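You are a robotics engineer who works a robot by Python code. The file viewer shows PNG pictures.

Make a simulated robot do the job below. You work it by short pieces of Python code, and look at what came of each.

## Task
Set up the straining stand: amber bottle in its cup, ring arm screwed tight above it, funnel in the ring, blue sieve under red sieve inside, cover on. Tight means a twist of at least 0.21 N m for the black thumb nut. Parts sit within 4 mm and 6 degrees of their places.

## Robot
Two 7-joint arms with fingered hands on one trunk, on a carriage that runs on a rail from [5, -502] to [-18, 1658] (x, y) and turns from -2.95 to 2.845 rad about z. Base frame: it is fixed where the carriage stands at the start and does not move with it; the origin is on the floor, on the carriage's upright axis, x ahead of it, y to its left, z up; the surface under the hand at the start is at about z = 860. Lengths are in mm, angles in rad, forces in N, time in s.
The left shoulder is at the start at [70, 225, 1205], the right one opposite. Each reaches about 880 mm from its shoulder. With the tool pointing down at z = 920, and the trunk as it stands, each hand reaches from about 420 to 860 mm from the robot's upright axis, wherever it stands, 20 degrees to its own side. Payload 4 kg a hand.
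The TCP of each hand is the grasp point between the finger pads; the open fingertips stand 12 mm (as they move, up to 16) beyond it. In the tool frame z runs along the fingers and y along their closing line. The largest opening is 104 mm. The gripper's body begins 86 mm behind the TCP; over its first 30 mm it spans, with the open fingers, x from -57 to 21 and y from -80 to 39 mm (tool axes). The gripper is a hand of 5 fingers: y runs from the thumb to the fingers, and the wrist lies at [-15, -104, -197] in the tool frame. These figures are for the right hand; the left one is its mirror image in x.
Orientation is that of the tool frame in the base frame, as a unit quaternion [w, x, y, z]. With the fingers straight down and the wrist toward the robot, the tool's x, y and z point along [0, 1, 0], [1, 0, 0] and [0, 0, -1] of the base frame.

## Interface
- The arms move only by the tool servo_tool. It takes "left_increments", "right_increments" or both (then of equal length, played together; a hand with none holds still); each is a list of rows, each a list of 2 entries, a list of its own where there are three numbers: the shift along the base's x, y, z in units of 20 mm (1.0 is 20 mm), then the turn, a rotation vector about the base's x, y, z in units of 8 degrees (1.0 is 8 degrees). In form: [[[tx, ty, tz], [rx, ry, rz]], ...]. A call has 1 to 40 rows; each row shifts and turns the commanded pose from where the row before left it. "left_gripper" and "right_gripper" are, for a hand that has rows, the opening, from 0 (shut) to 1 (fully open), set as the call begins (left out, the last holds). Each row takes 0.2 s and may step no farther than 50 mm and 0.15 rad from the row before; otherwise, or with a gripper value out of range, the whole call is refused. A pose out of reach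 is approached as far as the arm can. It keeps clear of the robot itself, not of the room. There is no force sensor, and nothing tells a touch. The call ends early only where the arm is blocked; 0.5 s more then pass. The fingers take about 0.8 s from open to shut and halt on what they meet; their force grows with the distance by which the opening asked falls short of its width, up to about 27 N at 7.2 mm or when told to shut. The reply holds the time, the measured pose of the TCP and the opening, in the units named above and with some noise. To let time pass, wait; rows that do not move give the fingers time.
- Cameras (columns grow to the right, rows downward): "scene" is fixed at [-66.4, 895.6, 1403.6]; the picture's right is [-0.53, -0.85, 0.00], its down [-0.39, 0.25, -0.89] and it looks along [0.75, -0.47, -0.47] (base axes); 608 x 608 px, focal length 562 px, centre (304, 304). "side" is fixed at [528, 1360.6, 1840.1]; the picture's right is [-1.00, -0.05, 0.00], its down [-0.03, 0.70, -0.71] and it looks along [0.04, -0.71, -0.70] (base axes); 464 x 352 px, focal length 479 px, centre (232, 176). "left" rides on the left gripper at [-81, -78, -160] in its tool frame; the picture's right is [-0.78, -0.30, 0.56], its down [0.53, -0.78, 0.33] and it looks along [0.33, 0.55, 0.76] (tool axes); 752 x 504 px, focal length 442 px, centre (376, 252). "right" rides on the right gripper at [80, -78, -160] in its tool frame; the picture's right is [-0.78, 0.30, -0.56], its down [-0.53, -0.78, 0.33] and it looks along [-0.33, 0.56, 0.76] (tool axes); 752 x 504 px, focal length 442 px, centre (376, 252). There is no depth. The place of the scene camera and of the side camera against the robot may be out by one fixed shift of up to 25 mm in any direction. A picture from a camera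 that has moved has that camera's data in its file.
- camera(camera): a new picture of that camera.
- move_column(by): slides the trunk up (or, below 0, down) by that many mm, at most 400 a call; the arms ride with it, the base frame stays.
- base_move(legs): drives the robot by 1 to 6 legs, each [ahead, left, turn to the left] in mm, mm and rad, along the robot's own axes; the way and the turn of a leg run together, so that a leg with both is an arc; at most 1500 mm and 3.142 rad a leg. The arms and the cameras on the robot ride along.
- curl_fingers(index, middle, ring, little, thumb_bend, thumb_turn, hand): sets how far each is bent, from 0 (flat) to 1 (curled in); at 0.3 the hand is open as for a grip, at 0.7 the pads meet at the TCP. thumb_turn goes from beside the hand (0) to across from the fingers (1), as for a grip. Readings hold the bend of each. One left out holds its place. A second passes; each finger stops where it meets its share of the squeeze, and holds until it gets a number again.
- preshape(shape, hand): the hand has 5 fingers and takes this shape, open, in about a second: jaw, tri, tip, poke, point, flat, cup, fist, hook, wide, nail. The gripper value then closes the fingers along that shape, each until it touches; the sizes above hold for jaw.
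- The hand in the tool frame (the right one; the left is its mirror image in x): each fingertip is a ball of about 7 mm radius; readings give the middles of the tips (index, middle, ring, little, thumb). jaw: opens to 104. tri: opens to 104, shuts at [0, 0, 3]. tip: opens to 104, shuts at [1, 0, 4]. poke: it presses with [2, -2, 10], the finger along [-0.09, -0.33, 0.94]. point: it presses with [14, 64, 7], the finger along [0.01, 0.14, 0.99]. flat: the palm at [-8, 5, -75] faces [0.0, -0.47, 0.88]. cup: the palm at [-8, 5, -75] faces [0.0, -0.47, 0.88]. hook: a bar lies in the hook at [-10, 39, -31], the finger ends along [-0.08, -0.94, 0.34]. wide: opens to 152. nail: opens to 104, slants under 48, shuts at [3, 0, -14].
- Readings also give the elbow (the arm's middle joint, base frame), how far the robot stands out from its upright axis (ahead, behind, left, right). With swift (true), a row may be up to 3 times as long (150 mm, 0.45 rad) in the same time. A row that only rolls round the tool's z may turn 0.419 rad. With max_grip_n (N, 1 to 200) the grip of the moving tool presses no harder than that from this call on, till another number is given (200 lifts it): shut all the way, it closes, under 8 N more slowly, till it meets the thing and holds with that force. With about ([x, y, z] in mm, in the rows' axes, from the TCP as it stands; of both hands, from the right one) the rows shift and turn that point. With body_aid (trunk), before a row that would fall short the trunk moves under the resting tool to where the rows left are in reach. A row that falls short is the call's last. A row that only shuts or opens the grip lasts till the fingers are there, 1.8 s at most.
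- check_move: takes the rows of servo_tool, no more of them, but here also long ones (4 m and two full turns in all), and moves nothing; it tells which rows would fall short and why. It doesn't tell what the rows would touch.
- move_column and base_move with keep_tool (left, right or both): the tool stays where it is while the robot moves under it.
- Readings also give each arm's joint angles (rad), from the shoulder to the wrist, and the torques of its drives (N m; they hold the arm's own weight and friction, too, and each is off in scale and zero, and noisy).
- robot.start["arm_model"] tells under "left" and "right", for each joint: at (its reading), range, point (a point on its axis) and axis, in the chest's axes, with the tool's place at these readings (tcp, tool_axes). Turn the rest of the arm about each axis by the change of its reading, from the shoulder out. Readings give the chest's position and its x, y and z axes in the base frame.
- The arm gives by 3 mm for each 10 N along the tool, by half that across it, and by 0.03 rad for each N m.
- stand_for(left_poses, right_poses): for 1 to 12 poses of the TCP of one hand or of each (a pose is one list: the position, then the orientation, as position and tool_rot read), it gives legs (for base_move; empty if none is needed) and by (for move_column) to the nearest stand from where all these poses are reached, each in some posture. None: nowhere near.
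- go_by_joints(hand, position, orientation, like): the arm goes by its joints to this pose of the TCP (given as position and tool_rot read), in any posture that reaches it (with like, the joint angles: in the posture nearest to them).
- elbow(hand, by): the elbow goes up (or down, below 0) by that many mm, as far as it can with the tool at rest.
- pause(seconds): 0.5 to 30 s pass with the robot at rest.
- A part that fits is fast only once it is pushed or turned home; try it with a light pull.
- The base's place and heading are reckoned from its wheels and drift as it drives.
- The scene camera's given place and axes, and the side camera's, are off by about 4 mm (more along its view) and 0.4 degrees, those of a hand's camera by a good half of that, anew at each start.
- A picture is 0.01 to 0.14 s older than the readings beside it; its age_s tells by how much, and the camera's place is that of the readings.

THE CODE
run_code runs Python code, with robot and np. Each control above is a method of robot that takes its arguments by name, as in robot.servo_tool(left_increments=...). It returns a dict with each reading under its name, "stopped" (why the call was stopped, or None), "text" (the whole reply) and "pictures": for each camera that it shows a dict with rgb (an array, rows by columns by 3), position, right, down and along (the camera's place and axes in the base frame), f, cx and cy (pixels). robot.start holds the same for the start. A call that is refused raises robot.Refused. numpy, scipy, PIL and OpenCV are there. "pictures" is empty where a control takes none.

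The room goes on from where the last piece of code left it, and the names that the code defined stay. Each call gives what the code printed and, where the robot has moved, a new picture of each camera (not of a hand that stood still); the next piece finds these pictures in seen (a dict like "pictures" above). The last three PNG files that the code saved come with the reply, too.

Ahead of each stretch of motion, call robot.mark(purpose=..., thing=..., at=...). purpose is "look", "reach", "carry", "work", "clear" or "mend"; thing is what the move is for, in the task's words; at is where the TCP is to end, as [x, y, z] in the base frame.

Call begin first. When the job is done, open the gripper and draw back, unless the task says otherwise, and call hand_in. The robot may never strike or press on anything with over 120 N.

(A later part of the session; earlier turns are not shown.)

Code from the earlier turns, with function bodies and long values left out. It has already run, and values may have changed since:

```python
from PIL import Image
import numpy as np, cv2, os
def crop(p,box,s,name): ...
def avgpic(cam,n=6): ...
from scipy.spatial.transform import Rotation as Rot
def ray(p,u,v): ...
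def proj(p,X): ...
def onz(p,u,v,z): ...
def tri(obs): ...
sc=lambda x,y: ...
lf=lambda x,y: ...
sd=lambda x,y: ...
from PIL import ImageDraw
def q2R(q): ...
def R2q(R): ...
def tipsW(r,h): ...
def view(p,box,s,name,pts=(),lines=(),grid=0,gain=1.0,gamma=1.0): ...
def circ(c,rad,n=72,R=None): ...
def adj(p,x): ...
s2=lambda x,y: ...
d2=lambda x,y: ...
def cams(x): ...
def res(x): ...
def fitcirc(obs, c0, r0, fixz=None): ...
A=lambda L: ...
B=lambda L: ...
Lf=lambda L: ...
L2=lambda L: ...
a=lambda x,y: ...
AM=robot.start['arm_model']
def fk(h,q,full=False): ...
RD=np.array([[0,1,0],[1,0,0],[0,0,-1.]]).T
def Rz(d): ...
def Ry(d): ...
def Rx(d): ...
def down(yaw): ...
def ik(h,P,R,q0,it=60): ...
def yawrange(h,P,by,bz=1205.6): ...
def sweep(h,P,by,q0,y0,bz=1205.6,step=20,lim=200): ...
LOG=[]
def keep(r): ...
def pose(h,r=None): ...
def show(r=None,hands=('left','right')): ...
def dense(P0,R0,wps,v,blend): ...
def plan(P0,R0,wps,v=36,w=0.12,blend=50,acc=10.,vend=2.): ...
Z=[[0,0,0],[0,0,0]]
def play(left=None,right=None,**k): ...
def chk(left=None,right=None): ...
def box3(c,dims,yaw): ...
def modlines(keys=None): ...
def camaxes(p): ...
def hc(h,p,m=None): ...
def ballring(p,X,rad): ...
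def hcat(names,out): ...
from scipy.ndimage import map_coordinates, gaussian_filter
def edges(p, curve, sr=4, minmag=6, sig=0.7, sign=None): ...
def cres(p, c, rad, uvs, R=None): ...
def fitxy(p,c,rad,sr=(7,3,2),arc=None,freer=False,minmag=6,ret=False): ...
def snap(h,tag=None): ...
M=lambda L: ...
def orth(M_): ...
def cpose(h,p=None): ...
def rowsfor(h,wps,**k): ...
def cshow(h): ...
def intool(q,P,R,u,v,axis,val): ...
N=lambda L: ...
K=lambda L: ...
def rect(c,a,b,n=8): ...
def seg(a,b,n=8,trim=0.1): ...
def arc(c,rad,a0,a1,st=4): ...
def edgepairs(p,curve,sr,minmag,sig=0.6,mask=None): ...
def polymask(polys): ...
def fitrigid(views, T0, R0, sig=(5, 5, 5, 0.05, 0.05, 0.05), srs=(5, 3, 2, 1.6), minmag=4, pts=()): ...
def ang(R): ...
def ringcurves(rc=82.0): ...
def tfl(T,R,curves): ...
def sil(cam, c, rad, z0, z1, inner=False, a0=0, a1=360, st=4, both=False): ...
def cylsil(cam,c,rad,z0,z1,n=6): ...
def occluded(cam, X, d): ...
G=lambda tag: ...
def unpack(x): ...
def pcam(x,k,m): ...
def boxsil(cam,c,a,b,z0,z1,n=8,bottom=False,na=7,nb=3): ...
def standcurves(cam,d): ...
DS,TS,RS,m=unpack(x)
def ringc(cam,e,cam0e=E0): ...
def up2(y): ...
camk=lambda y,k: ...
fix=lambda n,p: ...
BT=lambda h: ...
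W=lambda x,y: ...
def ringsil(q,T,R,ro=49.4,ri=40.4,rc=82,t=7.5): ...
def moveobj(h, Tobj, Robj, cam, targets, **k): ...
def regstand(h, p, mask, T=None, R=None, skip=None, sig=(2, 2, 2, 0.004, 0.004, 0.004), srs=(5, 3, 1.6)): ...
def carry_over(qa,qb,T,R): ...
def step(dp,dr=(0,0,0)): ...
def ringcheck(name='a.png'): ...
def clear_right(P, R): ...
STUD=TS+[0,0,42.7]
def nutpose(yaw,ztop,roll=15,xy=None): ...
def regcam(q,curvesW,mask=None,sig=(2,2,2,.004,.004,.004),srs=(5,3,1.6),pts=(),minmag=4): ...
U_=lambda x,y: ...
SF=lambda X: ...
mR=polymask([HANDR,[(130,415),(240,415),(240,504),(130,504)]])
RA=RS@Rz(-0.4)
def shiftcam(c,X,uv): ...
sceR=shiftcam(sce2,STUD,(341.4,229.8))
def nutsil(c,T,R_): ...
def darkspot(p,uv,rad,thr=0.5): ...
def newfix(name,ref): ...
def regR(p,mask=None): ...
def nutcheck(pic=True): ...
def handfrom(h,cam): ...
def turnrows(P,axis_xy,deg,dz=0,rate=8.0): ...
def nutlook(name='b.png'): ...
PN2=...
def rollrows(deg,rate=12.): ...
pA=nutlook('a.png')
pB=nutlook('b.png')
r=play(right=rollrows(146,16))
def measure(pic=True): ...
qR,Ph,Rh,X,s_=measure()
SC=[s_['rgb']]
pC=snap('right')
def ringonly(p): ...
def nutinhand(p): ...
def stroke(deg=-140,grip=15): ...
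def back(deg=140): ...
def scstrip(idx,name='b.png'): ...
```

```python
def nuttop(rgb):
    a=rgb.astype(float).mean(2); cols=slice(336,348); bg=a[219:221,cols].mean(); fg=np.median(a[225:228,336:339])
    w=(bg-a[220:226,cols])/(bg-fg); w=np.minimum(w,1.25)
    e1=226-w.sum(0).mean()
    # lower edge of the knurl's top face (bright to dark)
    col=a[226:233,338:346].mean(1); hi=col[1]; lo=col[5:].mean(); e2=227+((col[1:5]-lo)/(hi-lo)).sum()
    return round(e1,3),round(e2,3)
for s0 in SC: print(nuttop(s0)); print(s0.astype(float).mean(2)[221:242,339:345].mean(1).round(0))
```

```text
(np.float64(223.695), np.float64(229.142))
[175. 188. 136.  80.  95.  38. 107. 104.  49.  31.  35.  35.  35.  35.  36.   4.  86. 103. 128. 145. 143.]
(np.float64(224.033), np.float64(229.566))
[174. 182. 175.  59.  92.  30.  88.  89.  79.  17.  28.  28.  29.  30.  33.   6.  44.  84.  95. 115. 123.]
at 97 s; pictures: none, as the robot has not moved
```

```python
def stroke(deg=-140,grip=15,shift=(0,0,0)):
    r=play(right=[Z],right_gripper=0.0,max_grip_n=grip); a=snap('right')
    rows=rollrows(deg,11); rows[0][0]=(np.array(shift)/20).tolist()
    r=play(right=rows); b=snap('right')
    print('end',r['stopped'],r['right_position'],'w',r['right_grip_width'],'tips',np.array(r['right_fingertips'])[[0,1,4]].tolist(),'tau',r['right_joint torques'])
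    view(a,(325,275,425,400),6,'s1.png',gamma=0.5); view(b,(325,275,425,400),6,'s2.png',gamma=0.5); hcat(['s1.png','s2.png'],'a.png')
    return a,b
def back(deg=140,shift=(0,0,0)):
    r=play(right=[Z],right_gripper=0.41); print('free',r['right_position'],'tau',r['right_joint torques'])
    rows=rollrows(deg,16); rows[0][0]=(np.array(shift)/20).tolist()
    r=play(right=rows); p=snap('right'); z,d,yw=nutinhand(p); s_=newfix('scene',sceR); SC.append(s_['rgb'])
    print('nut top %.2f'%z,'nut - TCP',d.round(2),'ring yaw',yw,'stopped',r['stopped'],'scene',nuttop(SC[-1])); return p,z,d
a_,b_=stroke(shift=(-1.5,-0.5,-0.6)); pD,z,d=back(shift=(0,0,-0.4))
a_,b_=stroke(shift=(0,0,-0.3)); pD,z,d=back(shift=(0,0,-0.3))
scstrip([1,2,3])
```

```text
end None [624.1, 369.2, 1088.1] w 18.7 tips [[8.3, 13.3, 3.4], [-9.3, 12.7, 4.0], [0.0, -21.6, 1.3]] tau [19.71, 0.36, 3.87, -2.74, -0.25, -1.2, 0.4]
free [627.4, 371.3, 1086.5] tau [20.64, 1.51, 3.17, -2.51, -0.3, 0.57, 0.23]
nut top 5.75 nut - TCP [1.25 0.68 2.63] ring yaw 1.46 stopped None scene (np.float64(224.152), np.float64(230.092))
end None [624.1, 369.8, 1087.1] w 16.9 tips [[9.1, 15.9, 3.9], [-9.1, 15.8, 3.6], [0.5, -19.1, 2.8]] tau [20.02, 0.02, 3.67, -2.5, -0.37, 0.09, 0.22]
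free [624.8, 371.4, 1086.7] tau [20.37, 1.14, 3.0, -2.81, -0.3, 0.6, 0.21]
nut top 5.25 nut - TCP [1.43 0.34 4.04] ring yaw 1.62 stopped None scene (np.float64(224.368), np.float64(232.471))
at 115 s; pictures: scene, right, side, a.png, b.png
```

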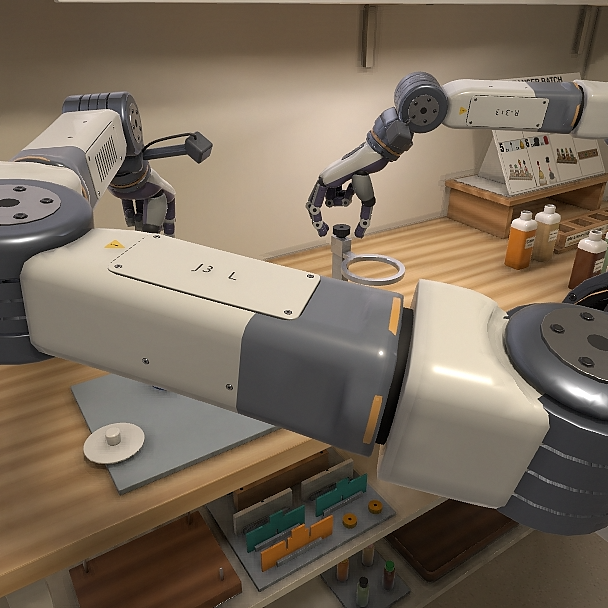

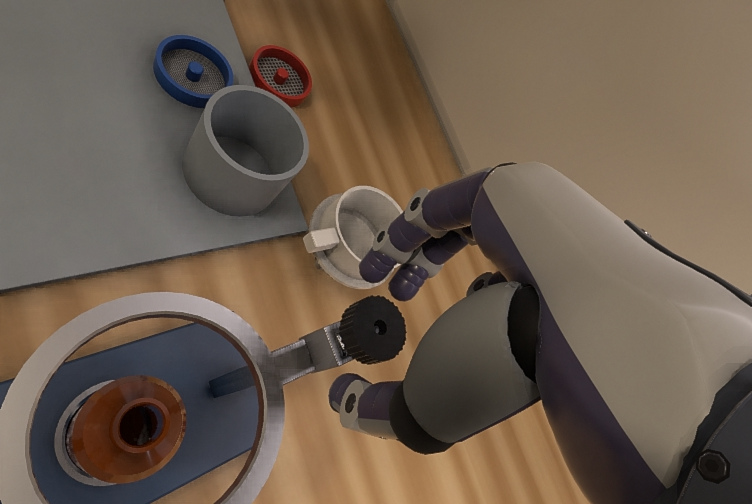

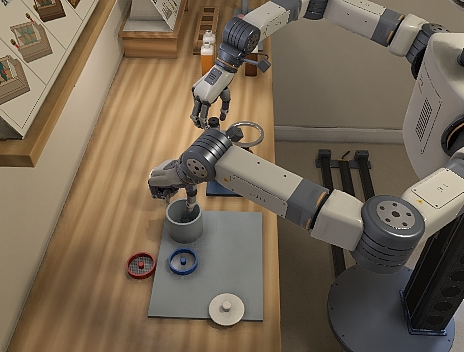

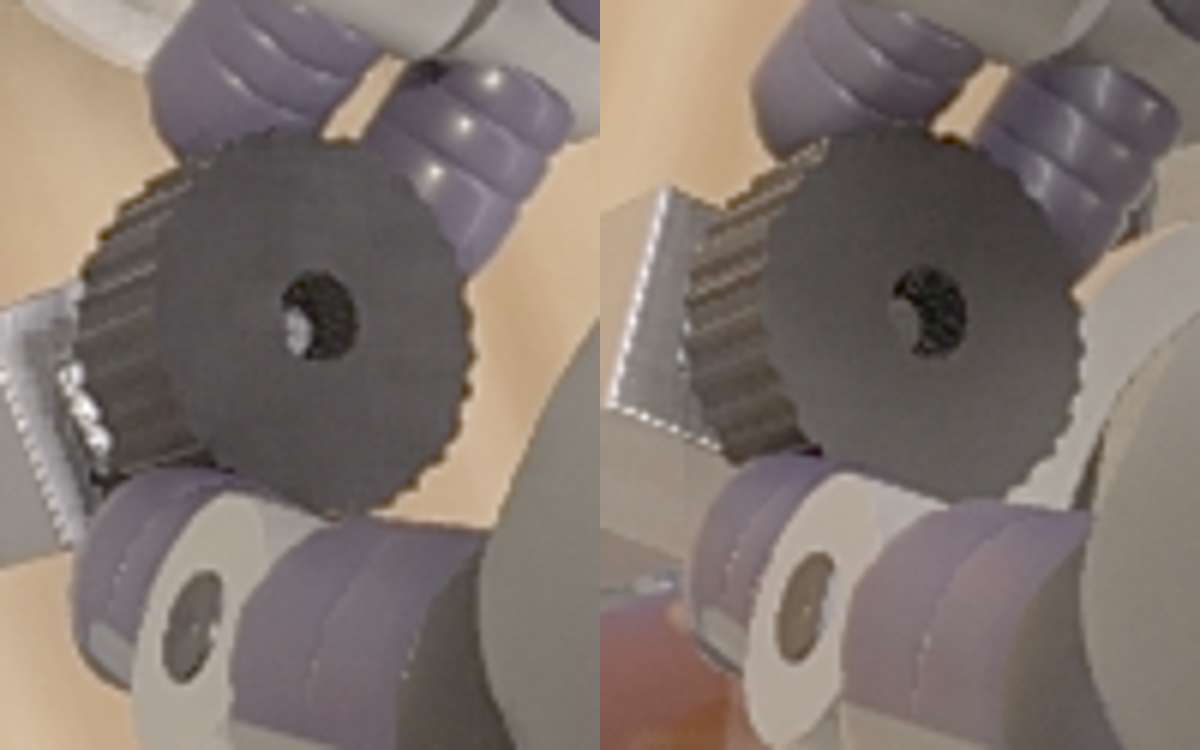

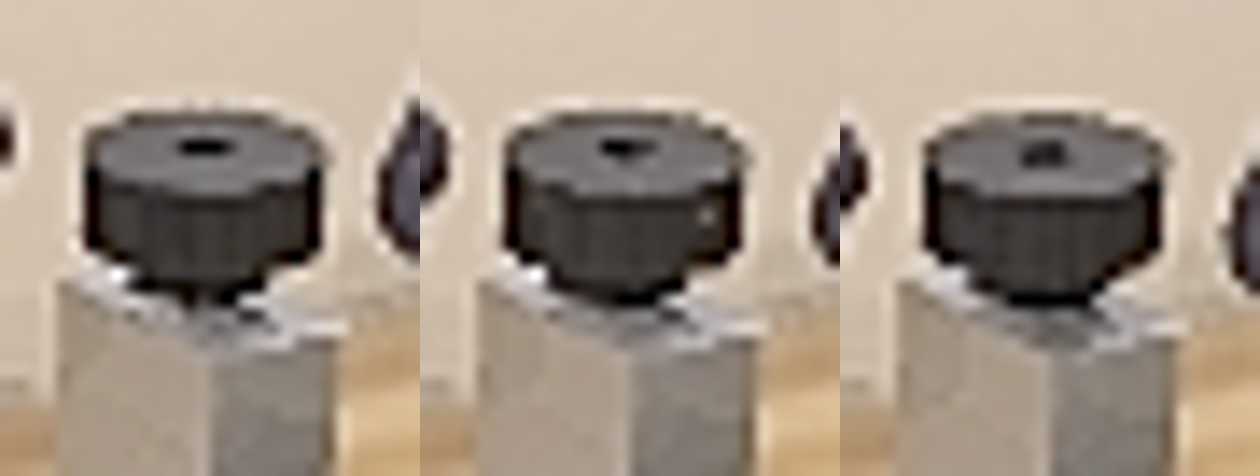

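```python
STK=[]
def stroke(deg=-140,grip=15,shift=(0,0,0)):
    r=play(right=[Z],right_gripper=0.0,max_grip_n=grip); a=snap('right')
    rows=rollrows(deg,11); rows[0][0]=(np.array(shift)/20).tolist()
    r=play(right=rows); b=snap('right'); t=np.array(r['right_fingertips']); skew=(t[0,0]+t[1,0])/2-t[4,0]
    print('end',r['stopped'],r['right_position'],'w',r['right_grip_width'],'skew %.1f'%skew,'tau',r['right_joint torques'])
    STK.append((a,b,dict(LOG[-1])))
    view(a,(325,275,425,400),6,'s1.png',gamma=0.5); view(b,(325,275,425,400),6,'s2.png',gamma=0.5); hcat(['s1.png','s2.png'],'a.png')
    return abs(skew)>2.5 or r['stopped'] or not(0.05<r['right_joint torques'][6]<0.55) or r['right_grip_width']<13
for k in range(3):
    if stroke(shift=(0.3,0.2,0.5) if k==0 else (0,0,0)): print('resistance'); break
    back()
scstrip([3,-2,-1])
```

```text
end None [625.1, 370.6, 1086.7] w 19.6 skew 0.9 tau [22.29, 1.91, 3.38, -3.48, -0.81, 0.36, 0.32]
free [625.0, 371.0, 1087.2] tau [19.76, 0.98, 2.85, -2.5, -0.34, 0.54, 0.22]
nut top 5.25 nut - TCP [0.13 1.51 3.29] ring yaw 1.56 stopped None scene (np.float64(224.585), np.float64(235.116))
end None [624.9, 371.5, 1085.1] w 18.4 skew -0.3 tau [21.85, 2.04, 2.74, -3.58, -1.01, 0.04, 0.35]
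free [627.0, 371.1, 1086.4] tau [19.45, 1.35, 3.05, -2.69, -0.28, 0.55, 0.24]
nut top 5.10 nut - TCP [0.34 0.53 2.4 ] ring yaw 1.51 stopped None scene (np.float64(224.821), np.float64(237.504))
end None [625.4, 369.6, 1087.8] w 16.9 skew 0.9 tau [21.01, 0.12, 3.44, -2.89, -0.34, 0.07, 0.27]
free [624.4, 371.8, 1087.5] tau [19.89, 1.45, 3.0, -2.55, -0.33, 0.49, 0.2]
nut top 4.70 nut - TCP [1.37 0.42 3.33] ring yaw 1.61 stopped None scene (np.float64(225.121), np.float64(236.888))
at 142 s; pictures: scene, side, a.png, b.png
```

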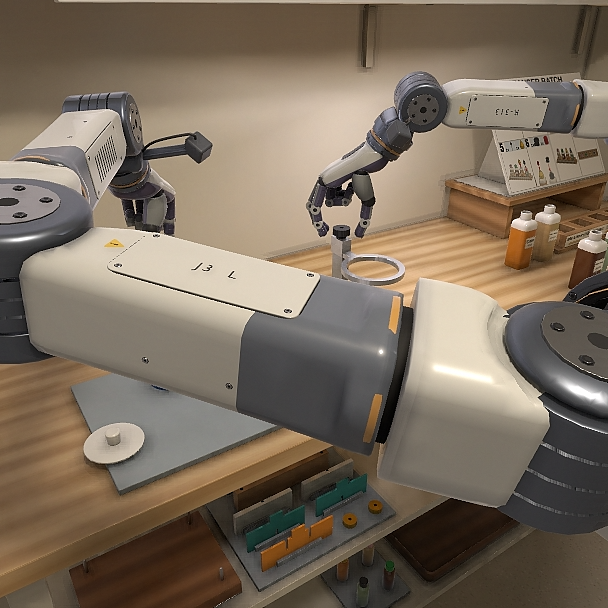

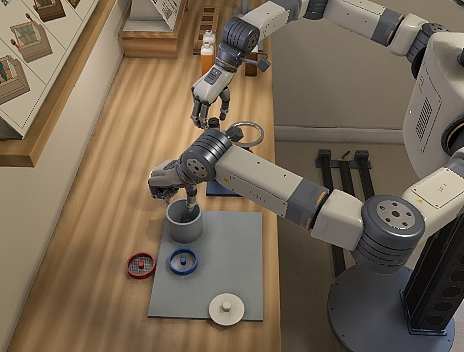

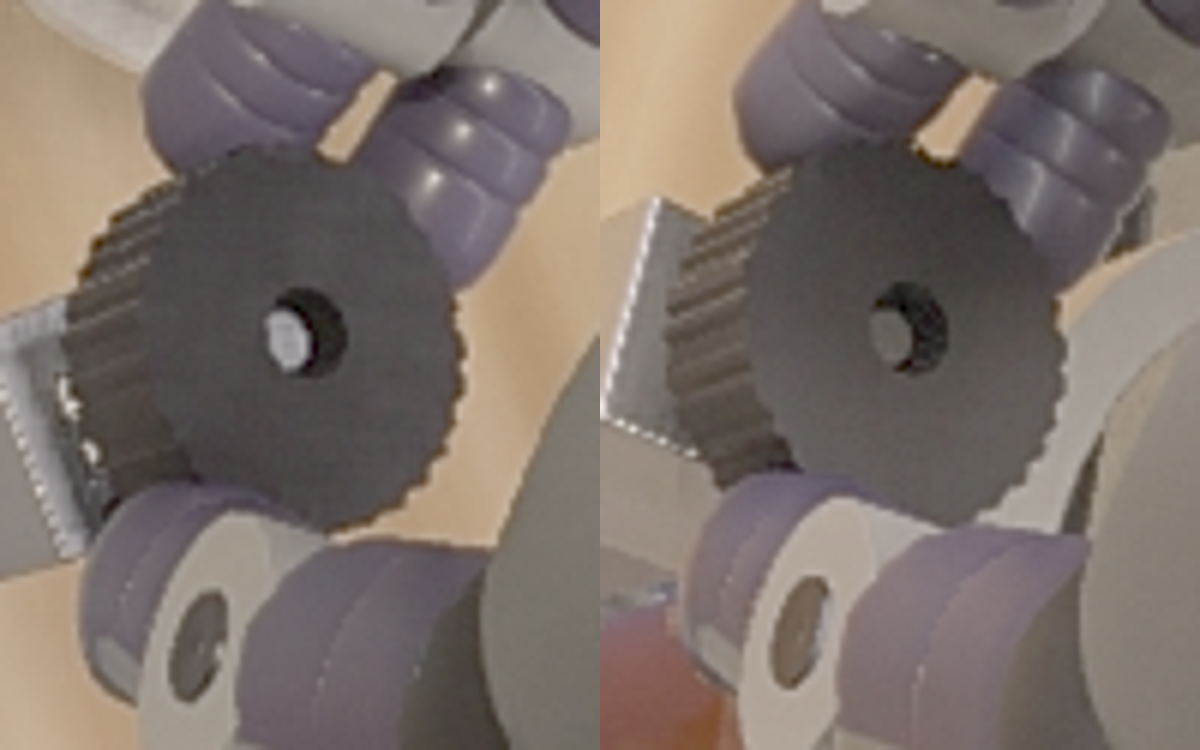

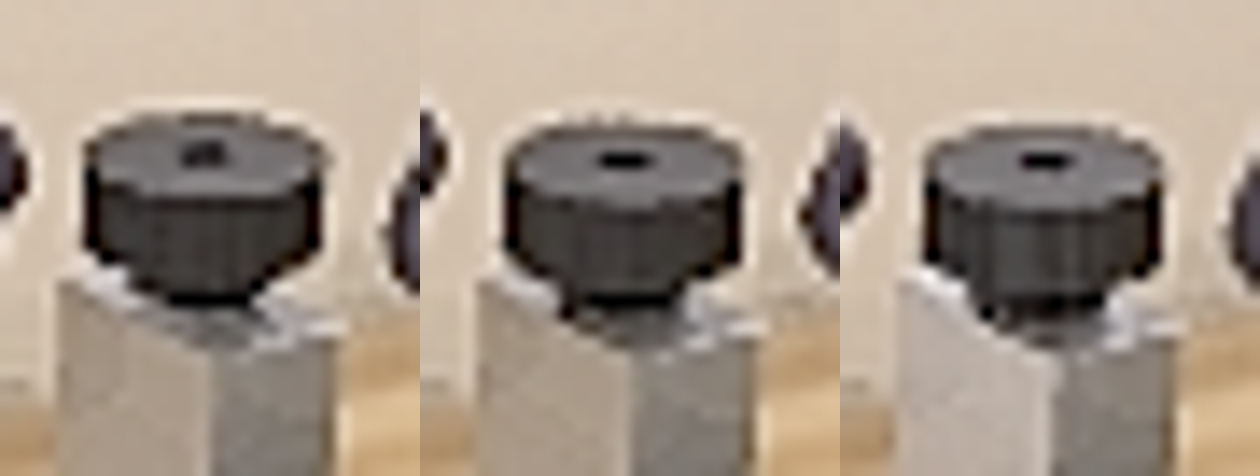

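```python
for k in range(3):
    if stroke(shift=(0,0,-0.2)): print('resistance'); break
    back()
scstrip([-3,-2,-1])
```

```text
end None [625.5, 371.7, 1086.0] w 17.4 skew -0.1 tau [21.86, 0.97, 2.55, -3.21, -0.82, 0.23, 0.3]
free [627.9, 371.0, 1086.9] tau [19.97, 1.3, 2.98, -2.54, -0.32, 0.51, 0.27]
nut top 4.50 nut - TCP [-0.15  1.33  1.86] ring yaw 1.59 stopped None scene (np.float64(225.228), np.float64(233.396))
end None [624.3, 371.5, 1087.6] w 18.8 skew -1.6 tau [20.63, 1.21, 2.68, -3.91, -1.2, -0.72, 0.46]
free [626.9, 370.9, 1084.6] tau [20.39, 1.04, 3.26, -2.38, -0.25, 0.59, 0.19]
nut top 3.80 nut - TCP [1.23 0.05 1.51] ring yaw 1.33 stopped None scene (np.float64(225.562), np.float64(231.595))
end None [625.9, 371.6, 1087.3] w 18.0 skew 1.4 tau [19.51, 0.92, 3.18, -3.18, -0.44, 0.63, 0.44]
free [625.8, 371.7, 1087.1] tau [20.06, 0.85, 2.94, -2.6, -0.34, 0.55, 0.24]
nut top 2.30 nut - TCP [-0.85 -0.19  5.04] ring yaw 1.89 stopped None scene (np.float64(225.67), np.float64(230.773))
at 168 s; pictures: scene, side, a.png, b.png
```

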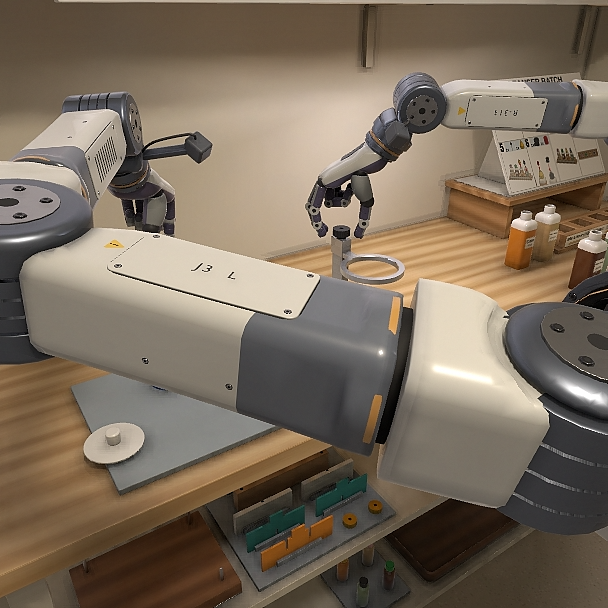

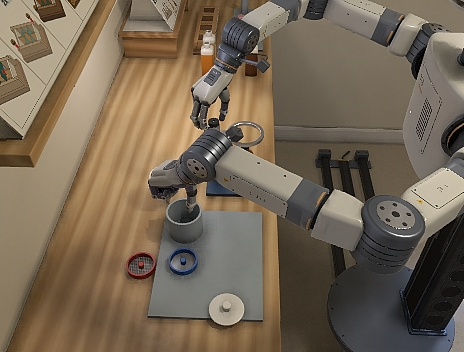

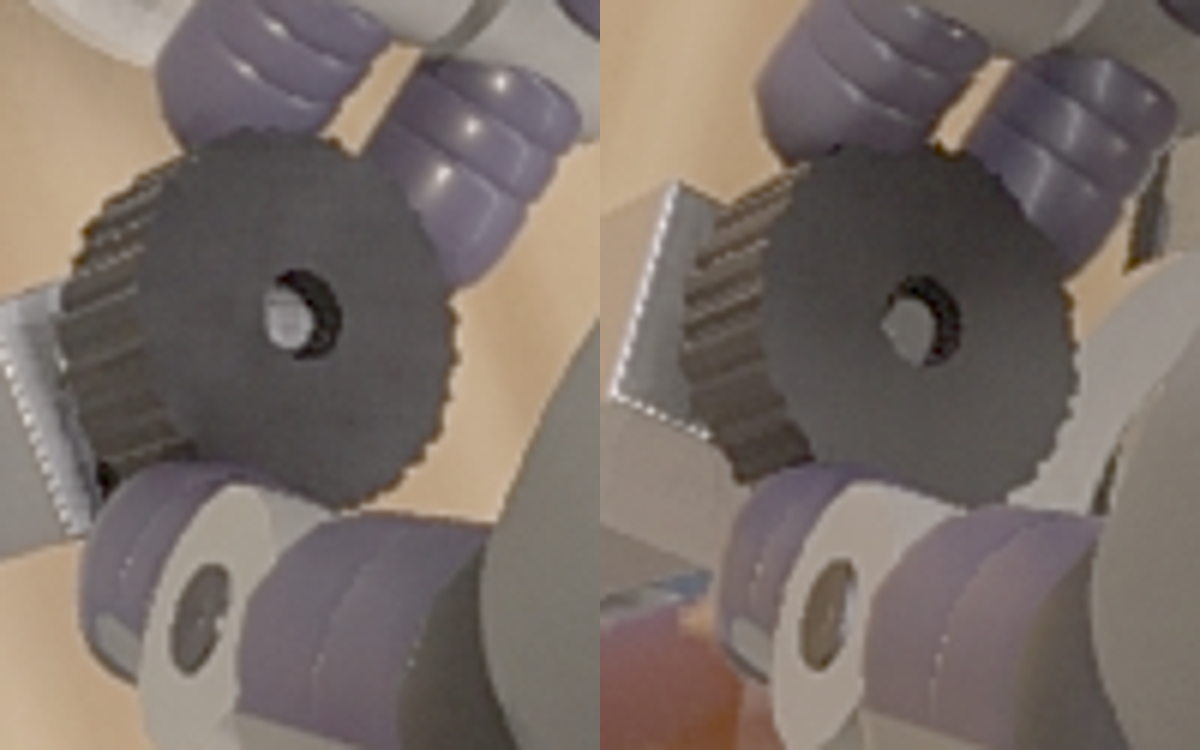

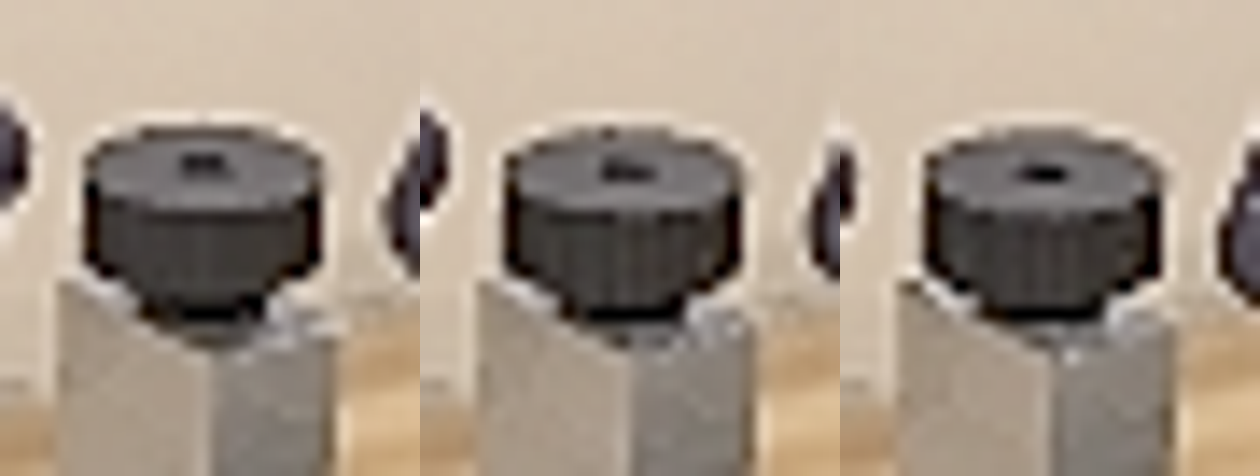

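```python
SIG=np.array([0.45,0.4,0.25,0.2,0.06,0.06,0.04])
def wrench(h,q,dtau,sig=SIG):
    P_,Rt,pts,axs=fk(h,np.array(q),True); J=np.vstack([np.cross(axs,P_-pts).T/1000,axs.T])
    A_=J.T/sig[:,None]; reg=np.diag([1/20,1/20,1/20,1/0.12,1/0.12,1/2.])
    H=A_.T@A_+reg@reg; w=np.linalg.solve(H,A_.T@(np.array(dtau)/sig)); return w,np.sqrt(np.diag(np.linalg.inv(H)))
frees=[l for l in LOG if l.get('right_grip_width',0)>40 and l.get('right_shape')=='tri' and abs(np.degrees(np.arctan2((q2R(l['right_tool_rot'])@RD.T)[1,0],(q2R(l['right_tool_rot'])@RD.T)[0,0]))+96)<2]
FT=np.array([l['right_joint torques'] for l in frees]); print(len(frees),FT.mean(0),FT.std(0))
for a_,b_,l in STK:
    w,sd_=wrench('right',l['right_joint angles'],np.array(l['right_joint torques'])-FT.mean(0)); print(w.round(2),sd_.round(2),l['right_joint angles'])
```

```text
9 [20.089  1.273  3.02  -2.583 -0.309  0.552  0.224] [0.346 0.289 0.119 0.119 0.028 0.034 0.023]
[ 2.34  0.34  3.65  0.05  0.03 -0.02] [0.58 0.56 0.64 0.09 0.11 0.07] [1.855, -0.18, -1.963, 0.681, -1.477, 2.023, -0.757]
[ 3.95 -0.06  2.03  0.02  0.02  0.01] [0.58 0.56 0.64 0.09 0.11 0.07] [1.848, -0.173, -1.953, 0.7, -1.491, 2.023, -0.742]
[ 1.79  2.41  1.34 -0.02  0.02 -0.03] [0.58 0.56 0.64 0.09 0.11 0.07] [1.861, -0.18, -1.983, 0.689, -1.459, 2.018, -0.752]
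[ 2.49  0.46  1.99 -0.07 -0.02  0.05] [0.58 0.56 0.64 0.09 0.11 0.07] [1.848, -0.185, -1.976, 0.679, -1.473, 2.019, -0.754]
[ 7.14  1.36 -0.02 -0.06  0.03 -0.04] [0.58 0.56 0.64 0.09 0.11 0.07] [1.841, -0.173, -1.941, 0.696, -1.503, 2.025, -0.744]
[ 0.62  0.22  0.25 -0.07  0.02 -0.27] [0.58 0.56 0.64 0.09 0.11 0.07] [1.855, -0.176, -1.96, 0.693, -1.485, 2.019, -0.757]
at 168 s; pictures: none, as the robot has not moved
```

```python
def linkframes(h,q):
    m=AM[h]; R=np.eye(3); t=np.zeros(3); out=[]
    for i in range(7):
        ax=np.array(m['axis'][i]); ax=ax/np.linalg.norm(ax); p=np.array(m['point'][i]); pi,ai=R@p+t,R@ax
        Ri=Rot.from_rotvec(ax*(q[i]-m['at'][i])).as_matrix(); t=R@(p-Ri@p)+t; R=R@Ri; out.append((pi/1000,ai,R.copy()))
    return out
def regressor(h,q):
    L=linkframes(h,q); Y=np.zeros((7,28+7)); g=np.array([0,0,9.81])
    for i in range(7):
        for k in range(i,7):
            Y[i,4*k]=L[i][1]@np.cross(L[k][0]-L[i][0],g)
            for c in range(3): Y[i,4*k+1+c]=L[i][1]@np.cross(L[k][2][:,c],g)
        Y[i,28+i]=1
    return Y
fr=[l for l in LOG if l.get('right_grip_width',0)>40]
seenq={}; 
for l in fr: seenq.setdefault(tuple(np.round(np.array(l['right_joint angles'])*10)),[]).append(l)
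Ys=[];ts=[]
for k,ls in seenq.items():
    w_=1/np.sqrt(1/len(ls)+0.25)
    Ys.append(regressor('right',np.mean([l['right_joint angles'] for l in ls],0))/SIG[:,None]*w_); ts.append(np.mean([l['right_joint torques'] for l in ls],0)/SIG*w_)
Ys=np.vstack(Ys); ts=np.concatenate(ts); reg=np.diag(np.r_[[1/2,1/.2,1/.2,1/.2]*7,1/(SIG*2)])
TH=np.linalg.solve(Ys.T@Ys+reg@reg,Ys.T@ts); print(len(seenq),np.sqrt(np.mean((Ys@TH-ts)**2)))
def twist(l): return wrench('right',l['right_joint angles'],np.array(l['right_joint torques'])-regressor('right',l['right_joint angles'])@TH)[0]
print('free',np.round([twist(l)[5] for l in fr[-24:]],2))
print('stroke ends',np.round([twist(l)[5] for _,_,l in STK],2))
robot.mark(purpose='work',thing='black thumb nut',at=(STUD+[0,0,0.5]).tolist())
r=play(right=[Z],right_gripper=0.0,max_grip_n=200); print('gripped',twist(r).round(2),r['right_grip_width']); g0=snap('right')
r=play(right=[step((0,0,0),(0,0,-3)),step((0,0,0),(0,0,-5)),step((0,0,0),(0,0,-4))]); print('turned',twist(r).round(2),r['right_grip_width'],r['right_fingertips']); g1=snap('right')
view(g0,(315,275,425,400),6,'s1.png',gamma=0.5); view(g1,(315,275,425,400),6,'s2.png',gamma=0.5); hcat(['s1.png','s2.png'],'a.png')
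```

```text
14 0.9054962119891337
free [-0.01  0.02  0.07 -0.03  0.09  0.03  0.   -0.11  0.    0.06 -0.02 -0.06  0.02  0.04 -0.06 -0.08  0.04 -0.05 -0.04 -0.    0.02  0.1  -0.02 -0.07]
stroke ends [-0.03 -0.   -0.02  0.05 -0.07 -0.28]
gripped [ 0.02  1.75  0.56  0.02 -0.09  0.05] 18.6
turned [ 2.17  1.59  1.43 -0.07 -0.1  -0.14] 15.2 [[8.5, 15.1, 3.5], [-7.9, 14.7, 4.7], [-25.2, -6.0, -63.3], [-37.1, -6.7, -69.9], [-4.6, -17.4, 1.8]]
at 171 s; pictures: scene, right, side, a.png
```

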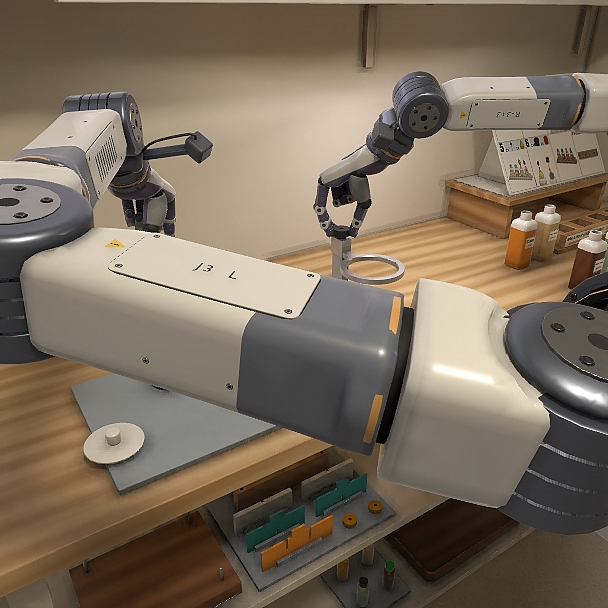

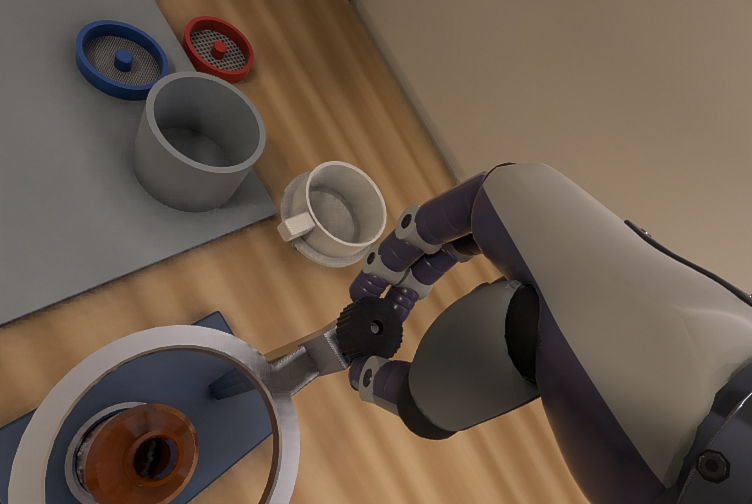

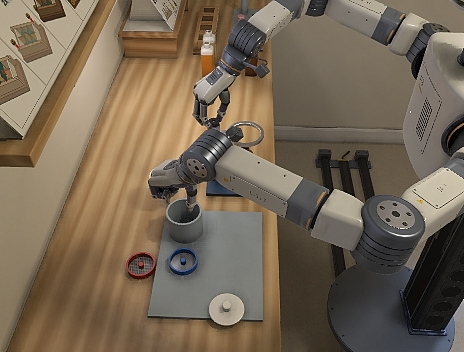

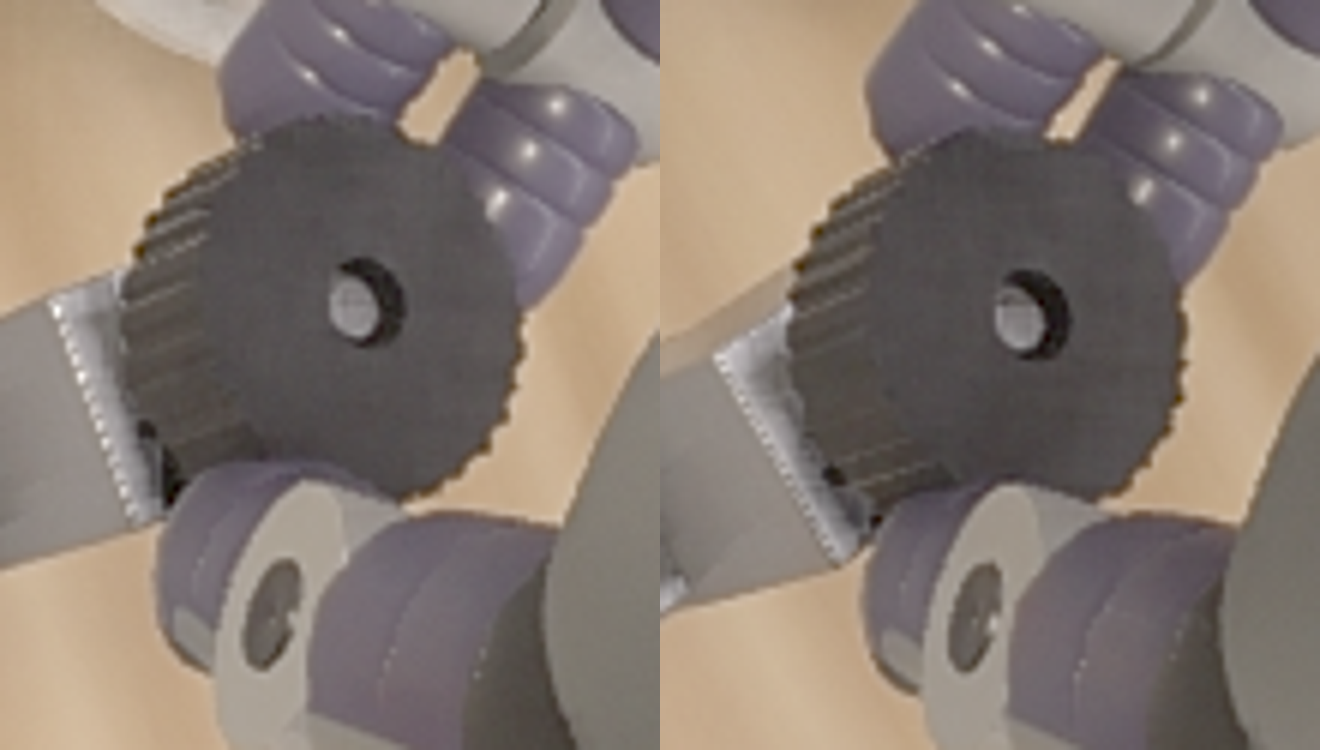

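```python
def turn_read(deg,n=2):
    k=max(2,int(np.ceil(abs(deg)/5)))
    r=play(right=[step((0,0,0),(0,0,deg/k))]*k); ws=[twist(r)]
    for i in range(n): r=keep(robot.pause(seconds=0.5)); ws.append(twist(r))
    ws=np.array(ws); print('Mz',ws[:,5].round(2),'mean',ws.mean(0).round(2),'w',r['right_grip_width'],np.array(r['right_fingertips'])[[0,1,4]].tolist()); cshow('right')
    return snap('right')
g2=turn_read(-10)
view(g1,(315,275,425,400),6,'s1.png',gamma=0.5); view(g2,(315,275,425,400),6,'s2.png',gamma=0.5); hcat(['s1.png','s2.png'],'a.png')
```

```text
Mz [-0.22 -0.19 -0.31] mean [ 1.69  1.98  4.45 -0.04 -0.   -0.24] w 15.8 [[7.8, 16.7, 4.1], [-11.3, 12.8, 3.0], [-2.2, -18.0, 2.1]]
right cam-derived [ 624.85  369.91 1087.17] yaw 22.45 z [ 0.    -0.003 -1.   ]
at 173 s; pictures: scene, right, side, a.png
```

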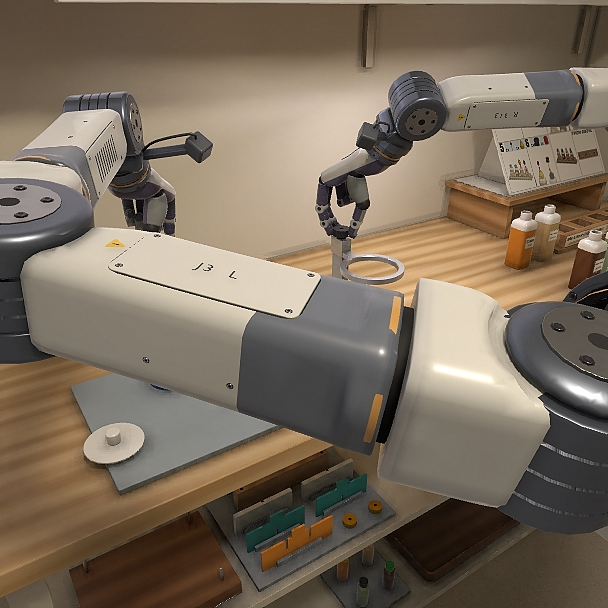

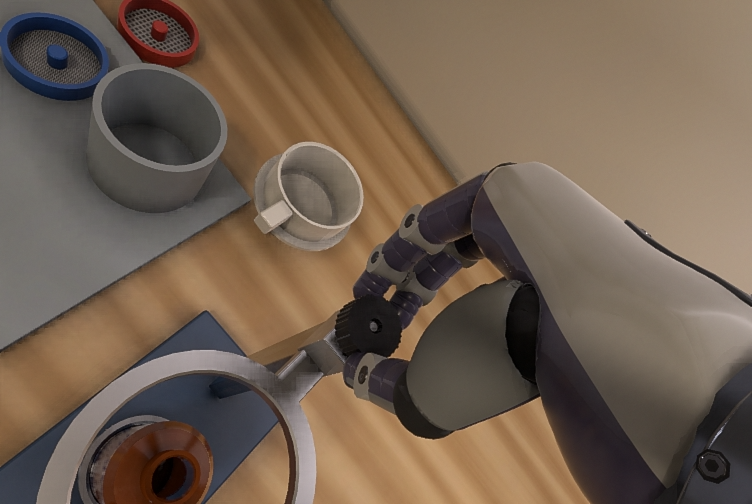

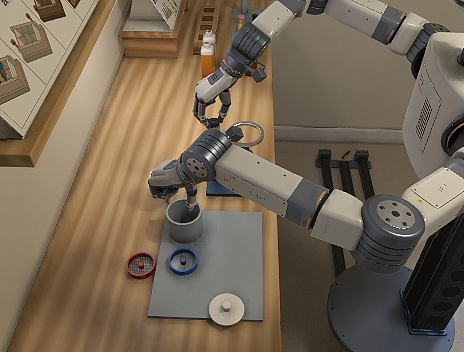

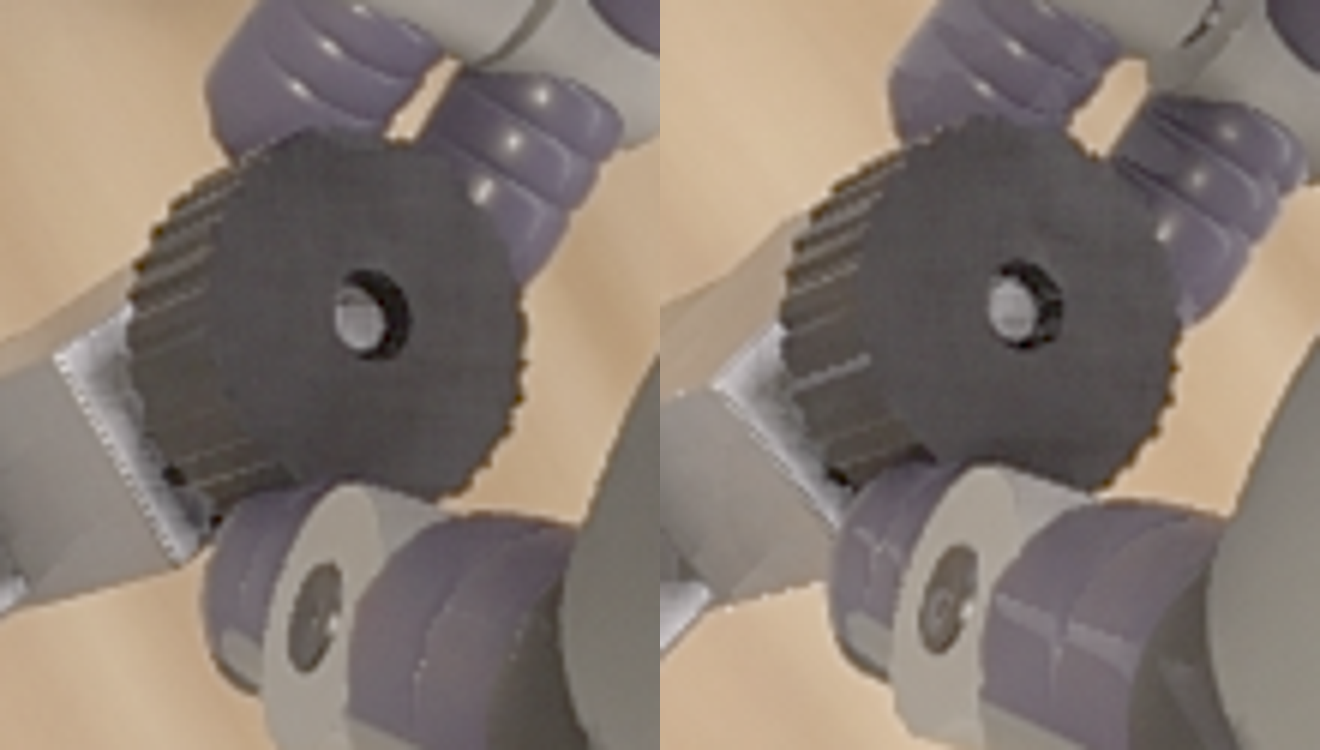

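```python
def knurl(p,plot=None):
    q=hc('right',p); Ph,Rh=handfrom('right',q); z=Ph[2]+1.5
    X=onz(q,375,328,z); yaw=np.degrees(np.arctan2((Rh@RD.T)[1,0],(Rh@RD.T)[0,0]))
    # free arc of the top rim, on the little-finger side
    a0=yaw-135; a1=yaw-62
    T,_,info=fitrigid([(q,[arc((0,0,0),14,a0,a1,3),arc((0,0,-10.3),14,yaw+95,yaw+120,4),arc((0,0,0),3.2,yaw-150,yaw+30,15)],None)],X,np.eye(3),sig=(3,3,1,1e-4,1e-4,1e-4),srs=(5,3,2))
    g=p['rgb'].astype(float).mean(2); th=np.arange(a0,a1,0.25); rr=np.arange(13,15.2,0.1)
    W_=T+rr[None,:,None]*np.stack([np.cos(np.radians(th)),np.sin(np.radians(th)),0*th],1)[:,None,:]
    uv=proj(q,W_); I=map_coordinates(g,[uv[...,1]-.5,uv[...,0]-.5],order=3); s1=-(I.mean(1)); s1=s1-gaussian_filter(s1,24)
    th2=np.arange(yaw+80,yaw+175,0.25); zz=np.arange(-8,-2,0.5)
    W2=T+np.stack([14*np.cos(np.radians(th2))[:,None]+0*zz,14*np.sin(np.radians(th2))[:,None]+0*zz,0*th2[:,None]+zz],-1)
    uv=proj(q,W2); s2=map_coordinates(g,[uv[...,1]-.5,uv[...,0]-.5],order=3).mean(1); s2=s2-gaussian_filter(s2,24)
    return yaw,th,s1,th2,s2
KS=[knurl(p_) for p_ in (pD,g0,g1,g2)]
for N in(24,28,30,32,34,36,40):
    print(N,[round(abs((k[2]*np.exp(-1j*N*np.radians(k[1]))).mean()),2) for k in KS],[round(abs((k[4]*np.exp(-1j*N*np.radians(k[3]))).mean()),2) for k in KS])
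im=Image.new('RGB',(1200,640),'white'); d=ImageDraw.Draw(im)
for i,k in enumerate(KS[1:]):
    d.line([((t+115)*10,100+i*100-v*4) for t,v in zip(k[1],k[2])],fill='black'); d.line([((t-100)*10,420+i*80-v*3) for t,v in zip(k[3],k[4])],fill='blue')
for x_ in range(0,1200,100): d.line([(x_,0),(x_,640)],fill=(220,220,220))
im.save('a.png'); print([round(k[0],1) for k in KS])
```

```text
24 [np.float64(1.56), np.float64(2.41), np.float64(0.8), np.float64(1.27)] [np.float64(0.33), np.float64(0.18), np.float64(0.12), np.float64(0.67)]
28 [np.float64(3.27), np.float64(3.54), np.float64(3.31), np.float64(4.13)] [np.float64(2.21), np.float64(1.68), np.float64(1.17), np.float64(1.91)]
30 [np.float64(4.62), np.float64(6.25), np.float64(4.5), np.float64(4.39)] [np.float64(0.78), np.float64(1.96), np.float64(1.04), np.float64(2.44)]
32 [np.float64(4.45), np.float64(6.01), np.float64(3.89), np.float64(3.81)] [np.float64(2.49), np.float64(2.0), np.float64(1.66), np.float64(1.86)]
34 [np.float64(2.98), np.float64(3.4), np.float64(2.05), np.float64(2.73)] [np.float64(1.84), np.float64(1.62), np.float64(2.01), np.float64(2.02)]
36 [np.float64(1.24), np.float64(1.14), np.float64(1.75), np.float64(1.55)] [np.float64(0.57), np.float64(1.52), np.float64(1.1), np.float64(1.45)]
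40 [np.float64(0.8), np.float64(0.98), np.float64(1.73), np.float64(2.17)] [np.float64(0.31), np.float64(1.28), np.float64(1.03), np.float64(2.1)]
[np.float64(44.1), np.float64(43.9), np.float64(32.3), np.float64(22.5)]
at 173 s; pictures: a.png
```

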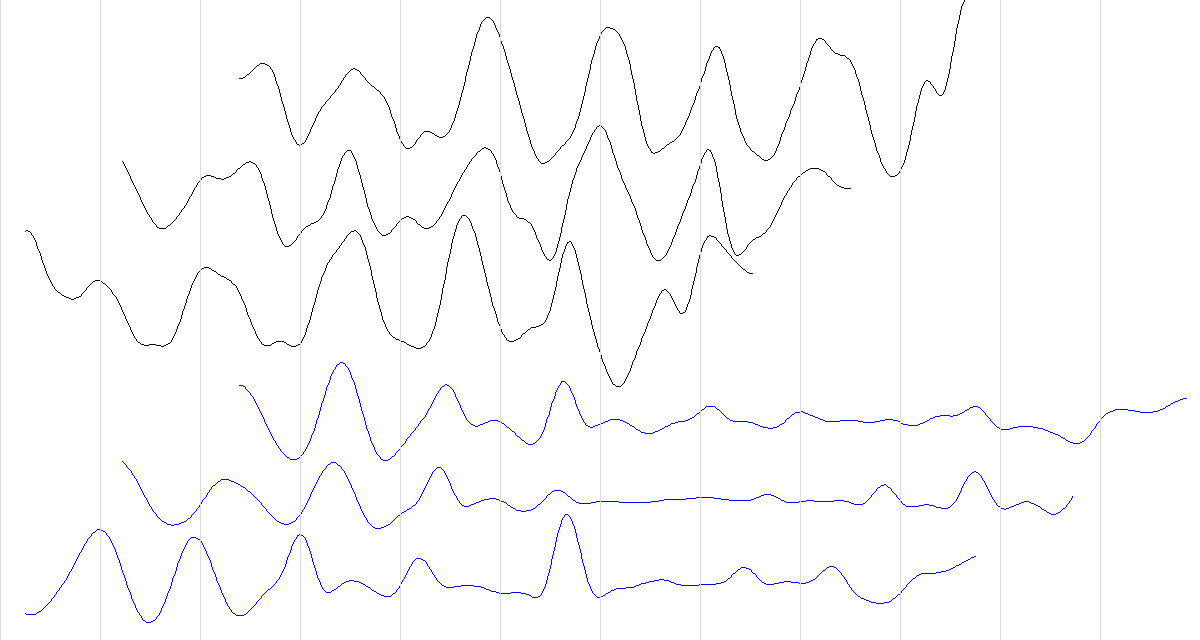

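```python
g3=turn_read(-20)
def kplot(ps,name='a.png',off=175):
    KS=[knurl(p_) for p_ in ps]; im=Image.new('RGB',(1400,200*len(ps)+40),'white'); d=ImageDraw.Draw(im); y0=min(k[0] for k in KS)
    for x_ in range(0,1400,100): d.line([(x_,0),(x_,2000)],fill=(220,220,220))
    for i,k in enumerate(KS):
        d.line([((t-y0+136)*10,70+i*90-v*3) for t,v in zip(k[1],k[2])],fill='black'); d.line([((t-y0-79)*10,100*len(ps)+80+i*80-v*3) for t,v in zip(k[3],k[4])],fill='blue')
    im.save(name); print([round(k[0],1) for k in KS])
kplot([g1,g2,g3],'b.png')
view(g2,(315,275,425,400),6,'s1.png',gamma=0.5); view(g3,(315,275,425,400),6,'s2.png',gamma=0.5); hcat(['s1.png','s2.png'],'a.png')
```

```text
Mz [-0.32 -0.32 -0.29] mean [ 3.76  0.89  4.96 -0.09 -0.07 -0.31] w 15.6 [[8.3, 14.8, 4.1], [-9.1, 13.4, 4.4], [0.0, -18.9, 2.8]]
right cam-derived [ 626.27  370.6  1085.5 ] yaw 2.52 z [-0.002 -0.002 -1.   ]
[np.float64(32.3), np.float64(22.5), np.float64(2.6)]
at 175 s; pictures: scene, right, side, b.png, a.png
```

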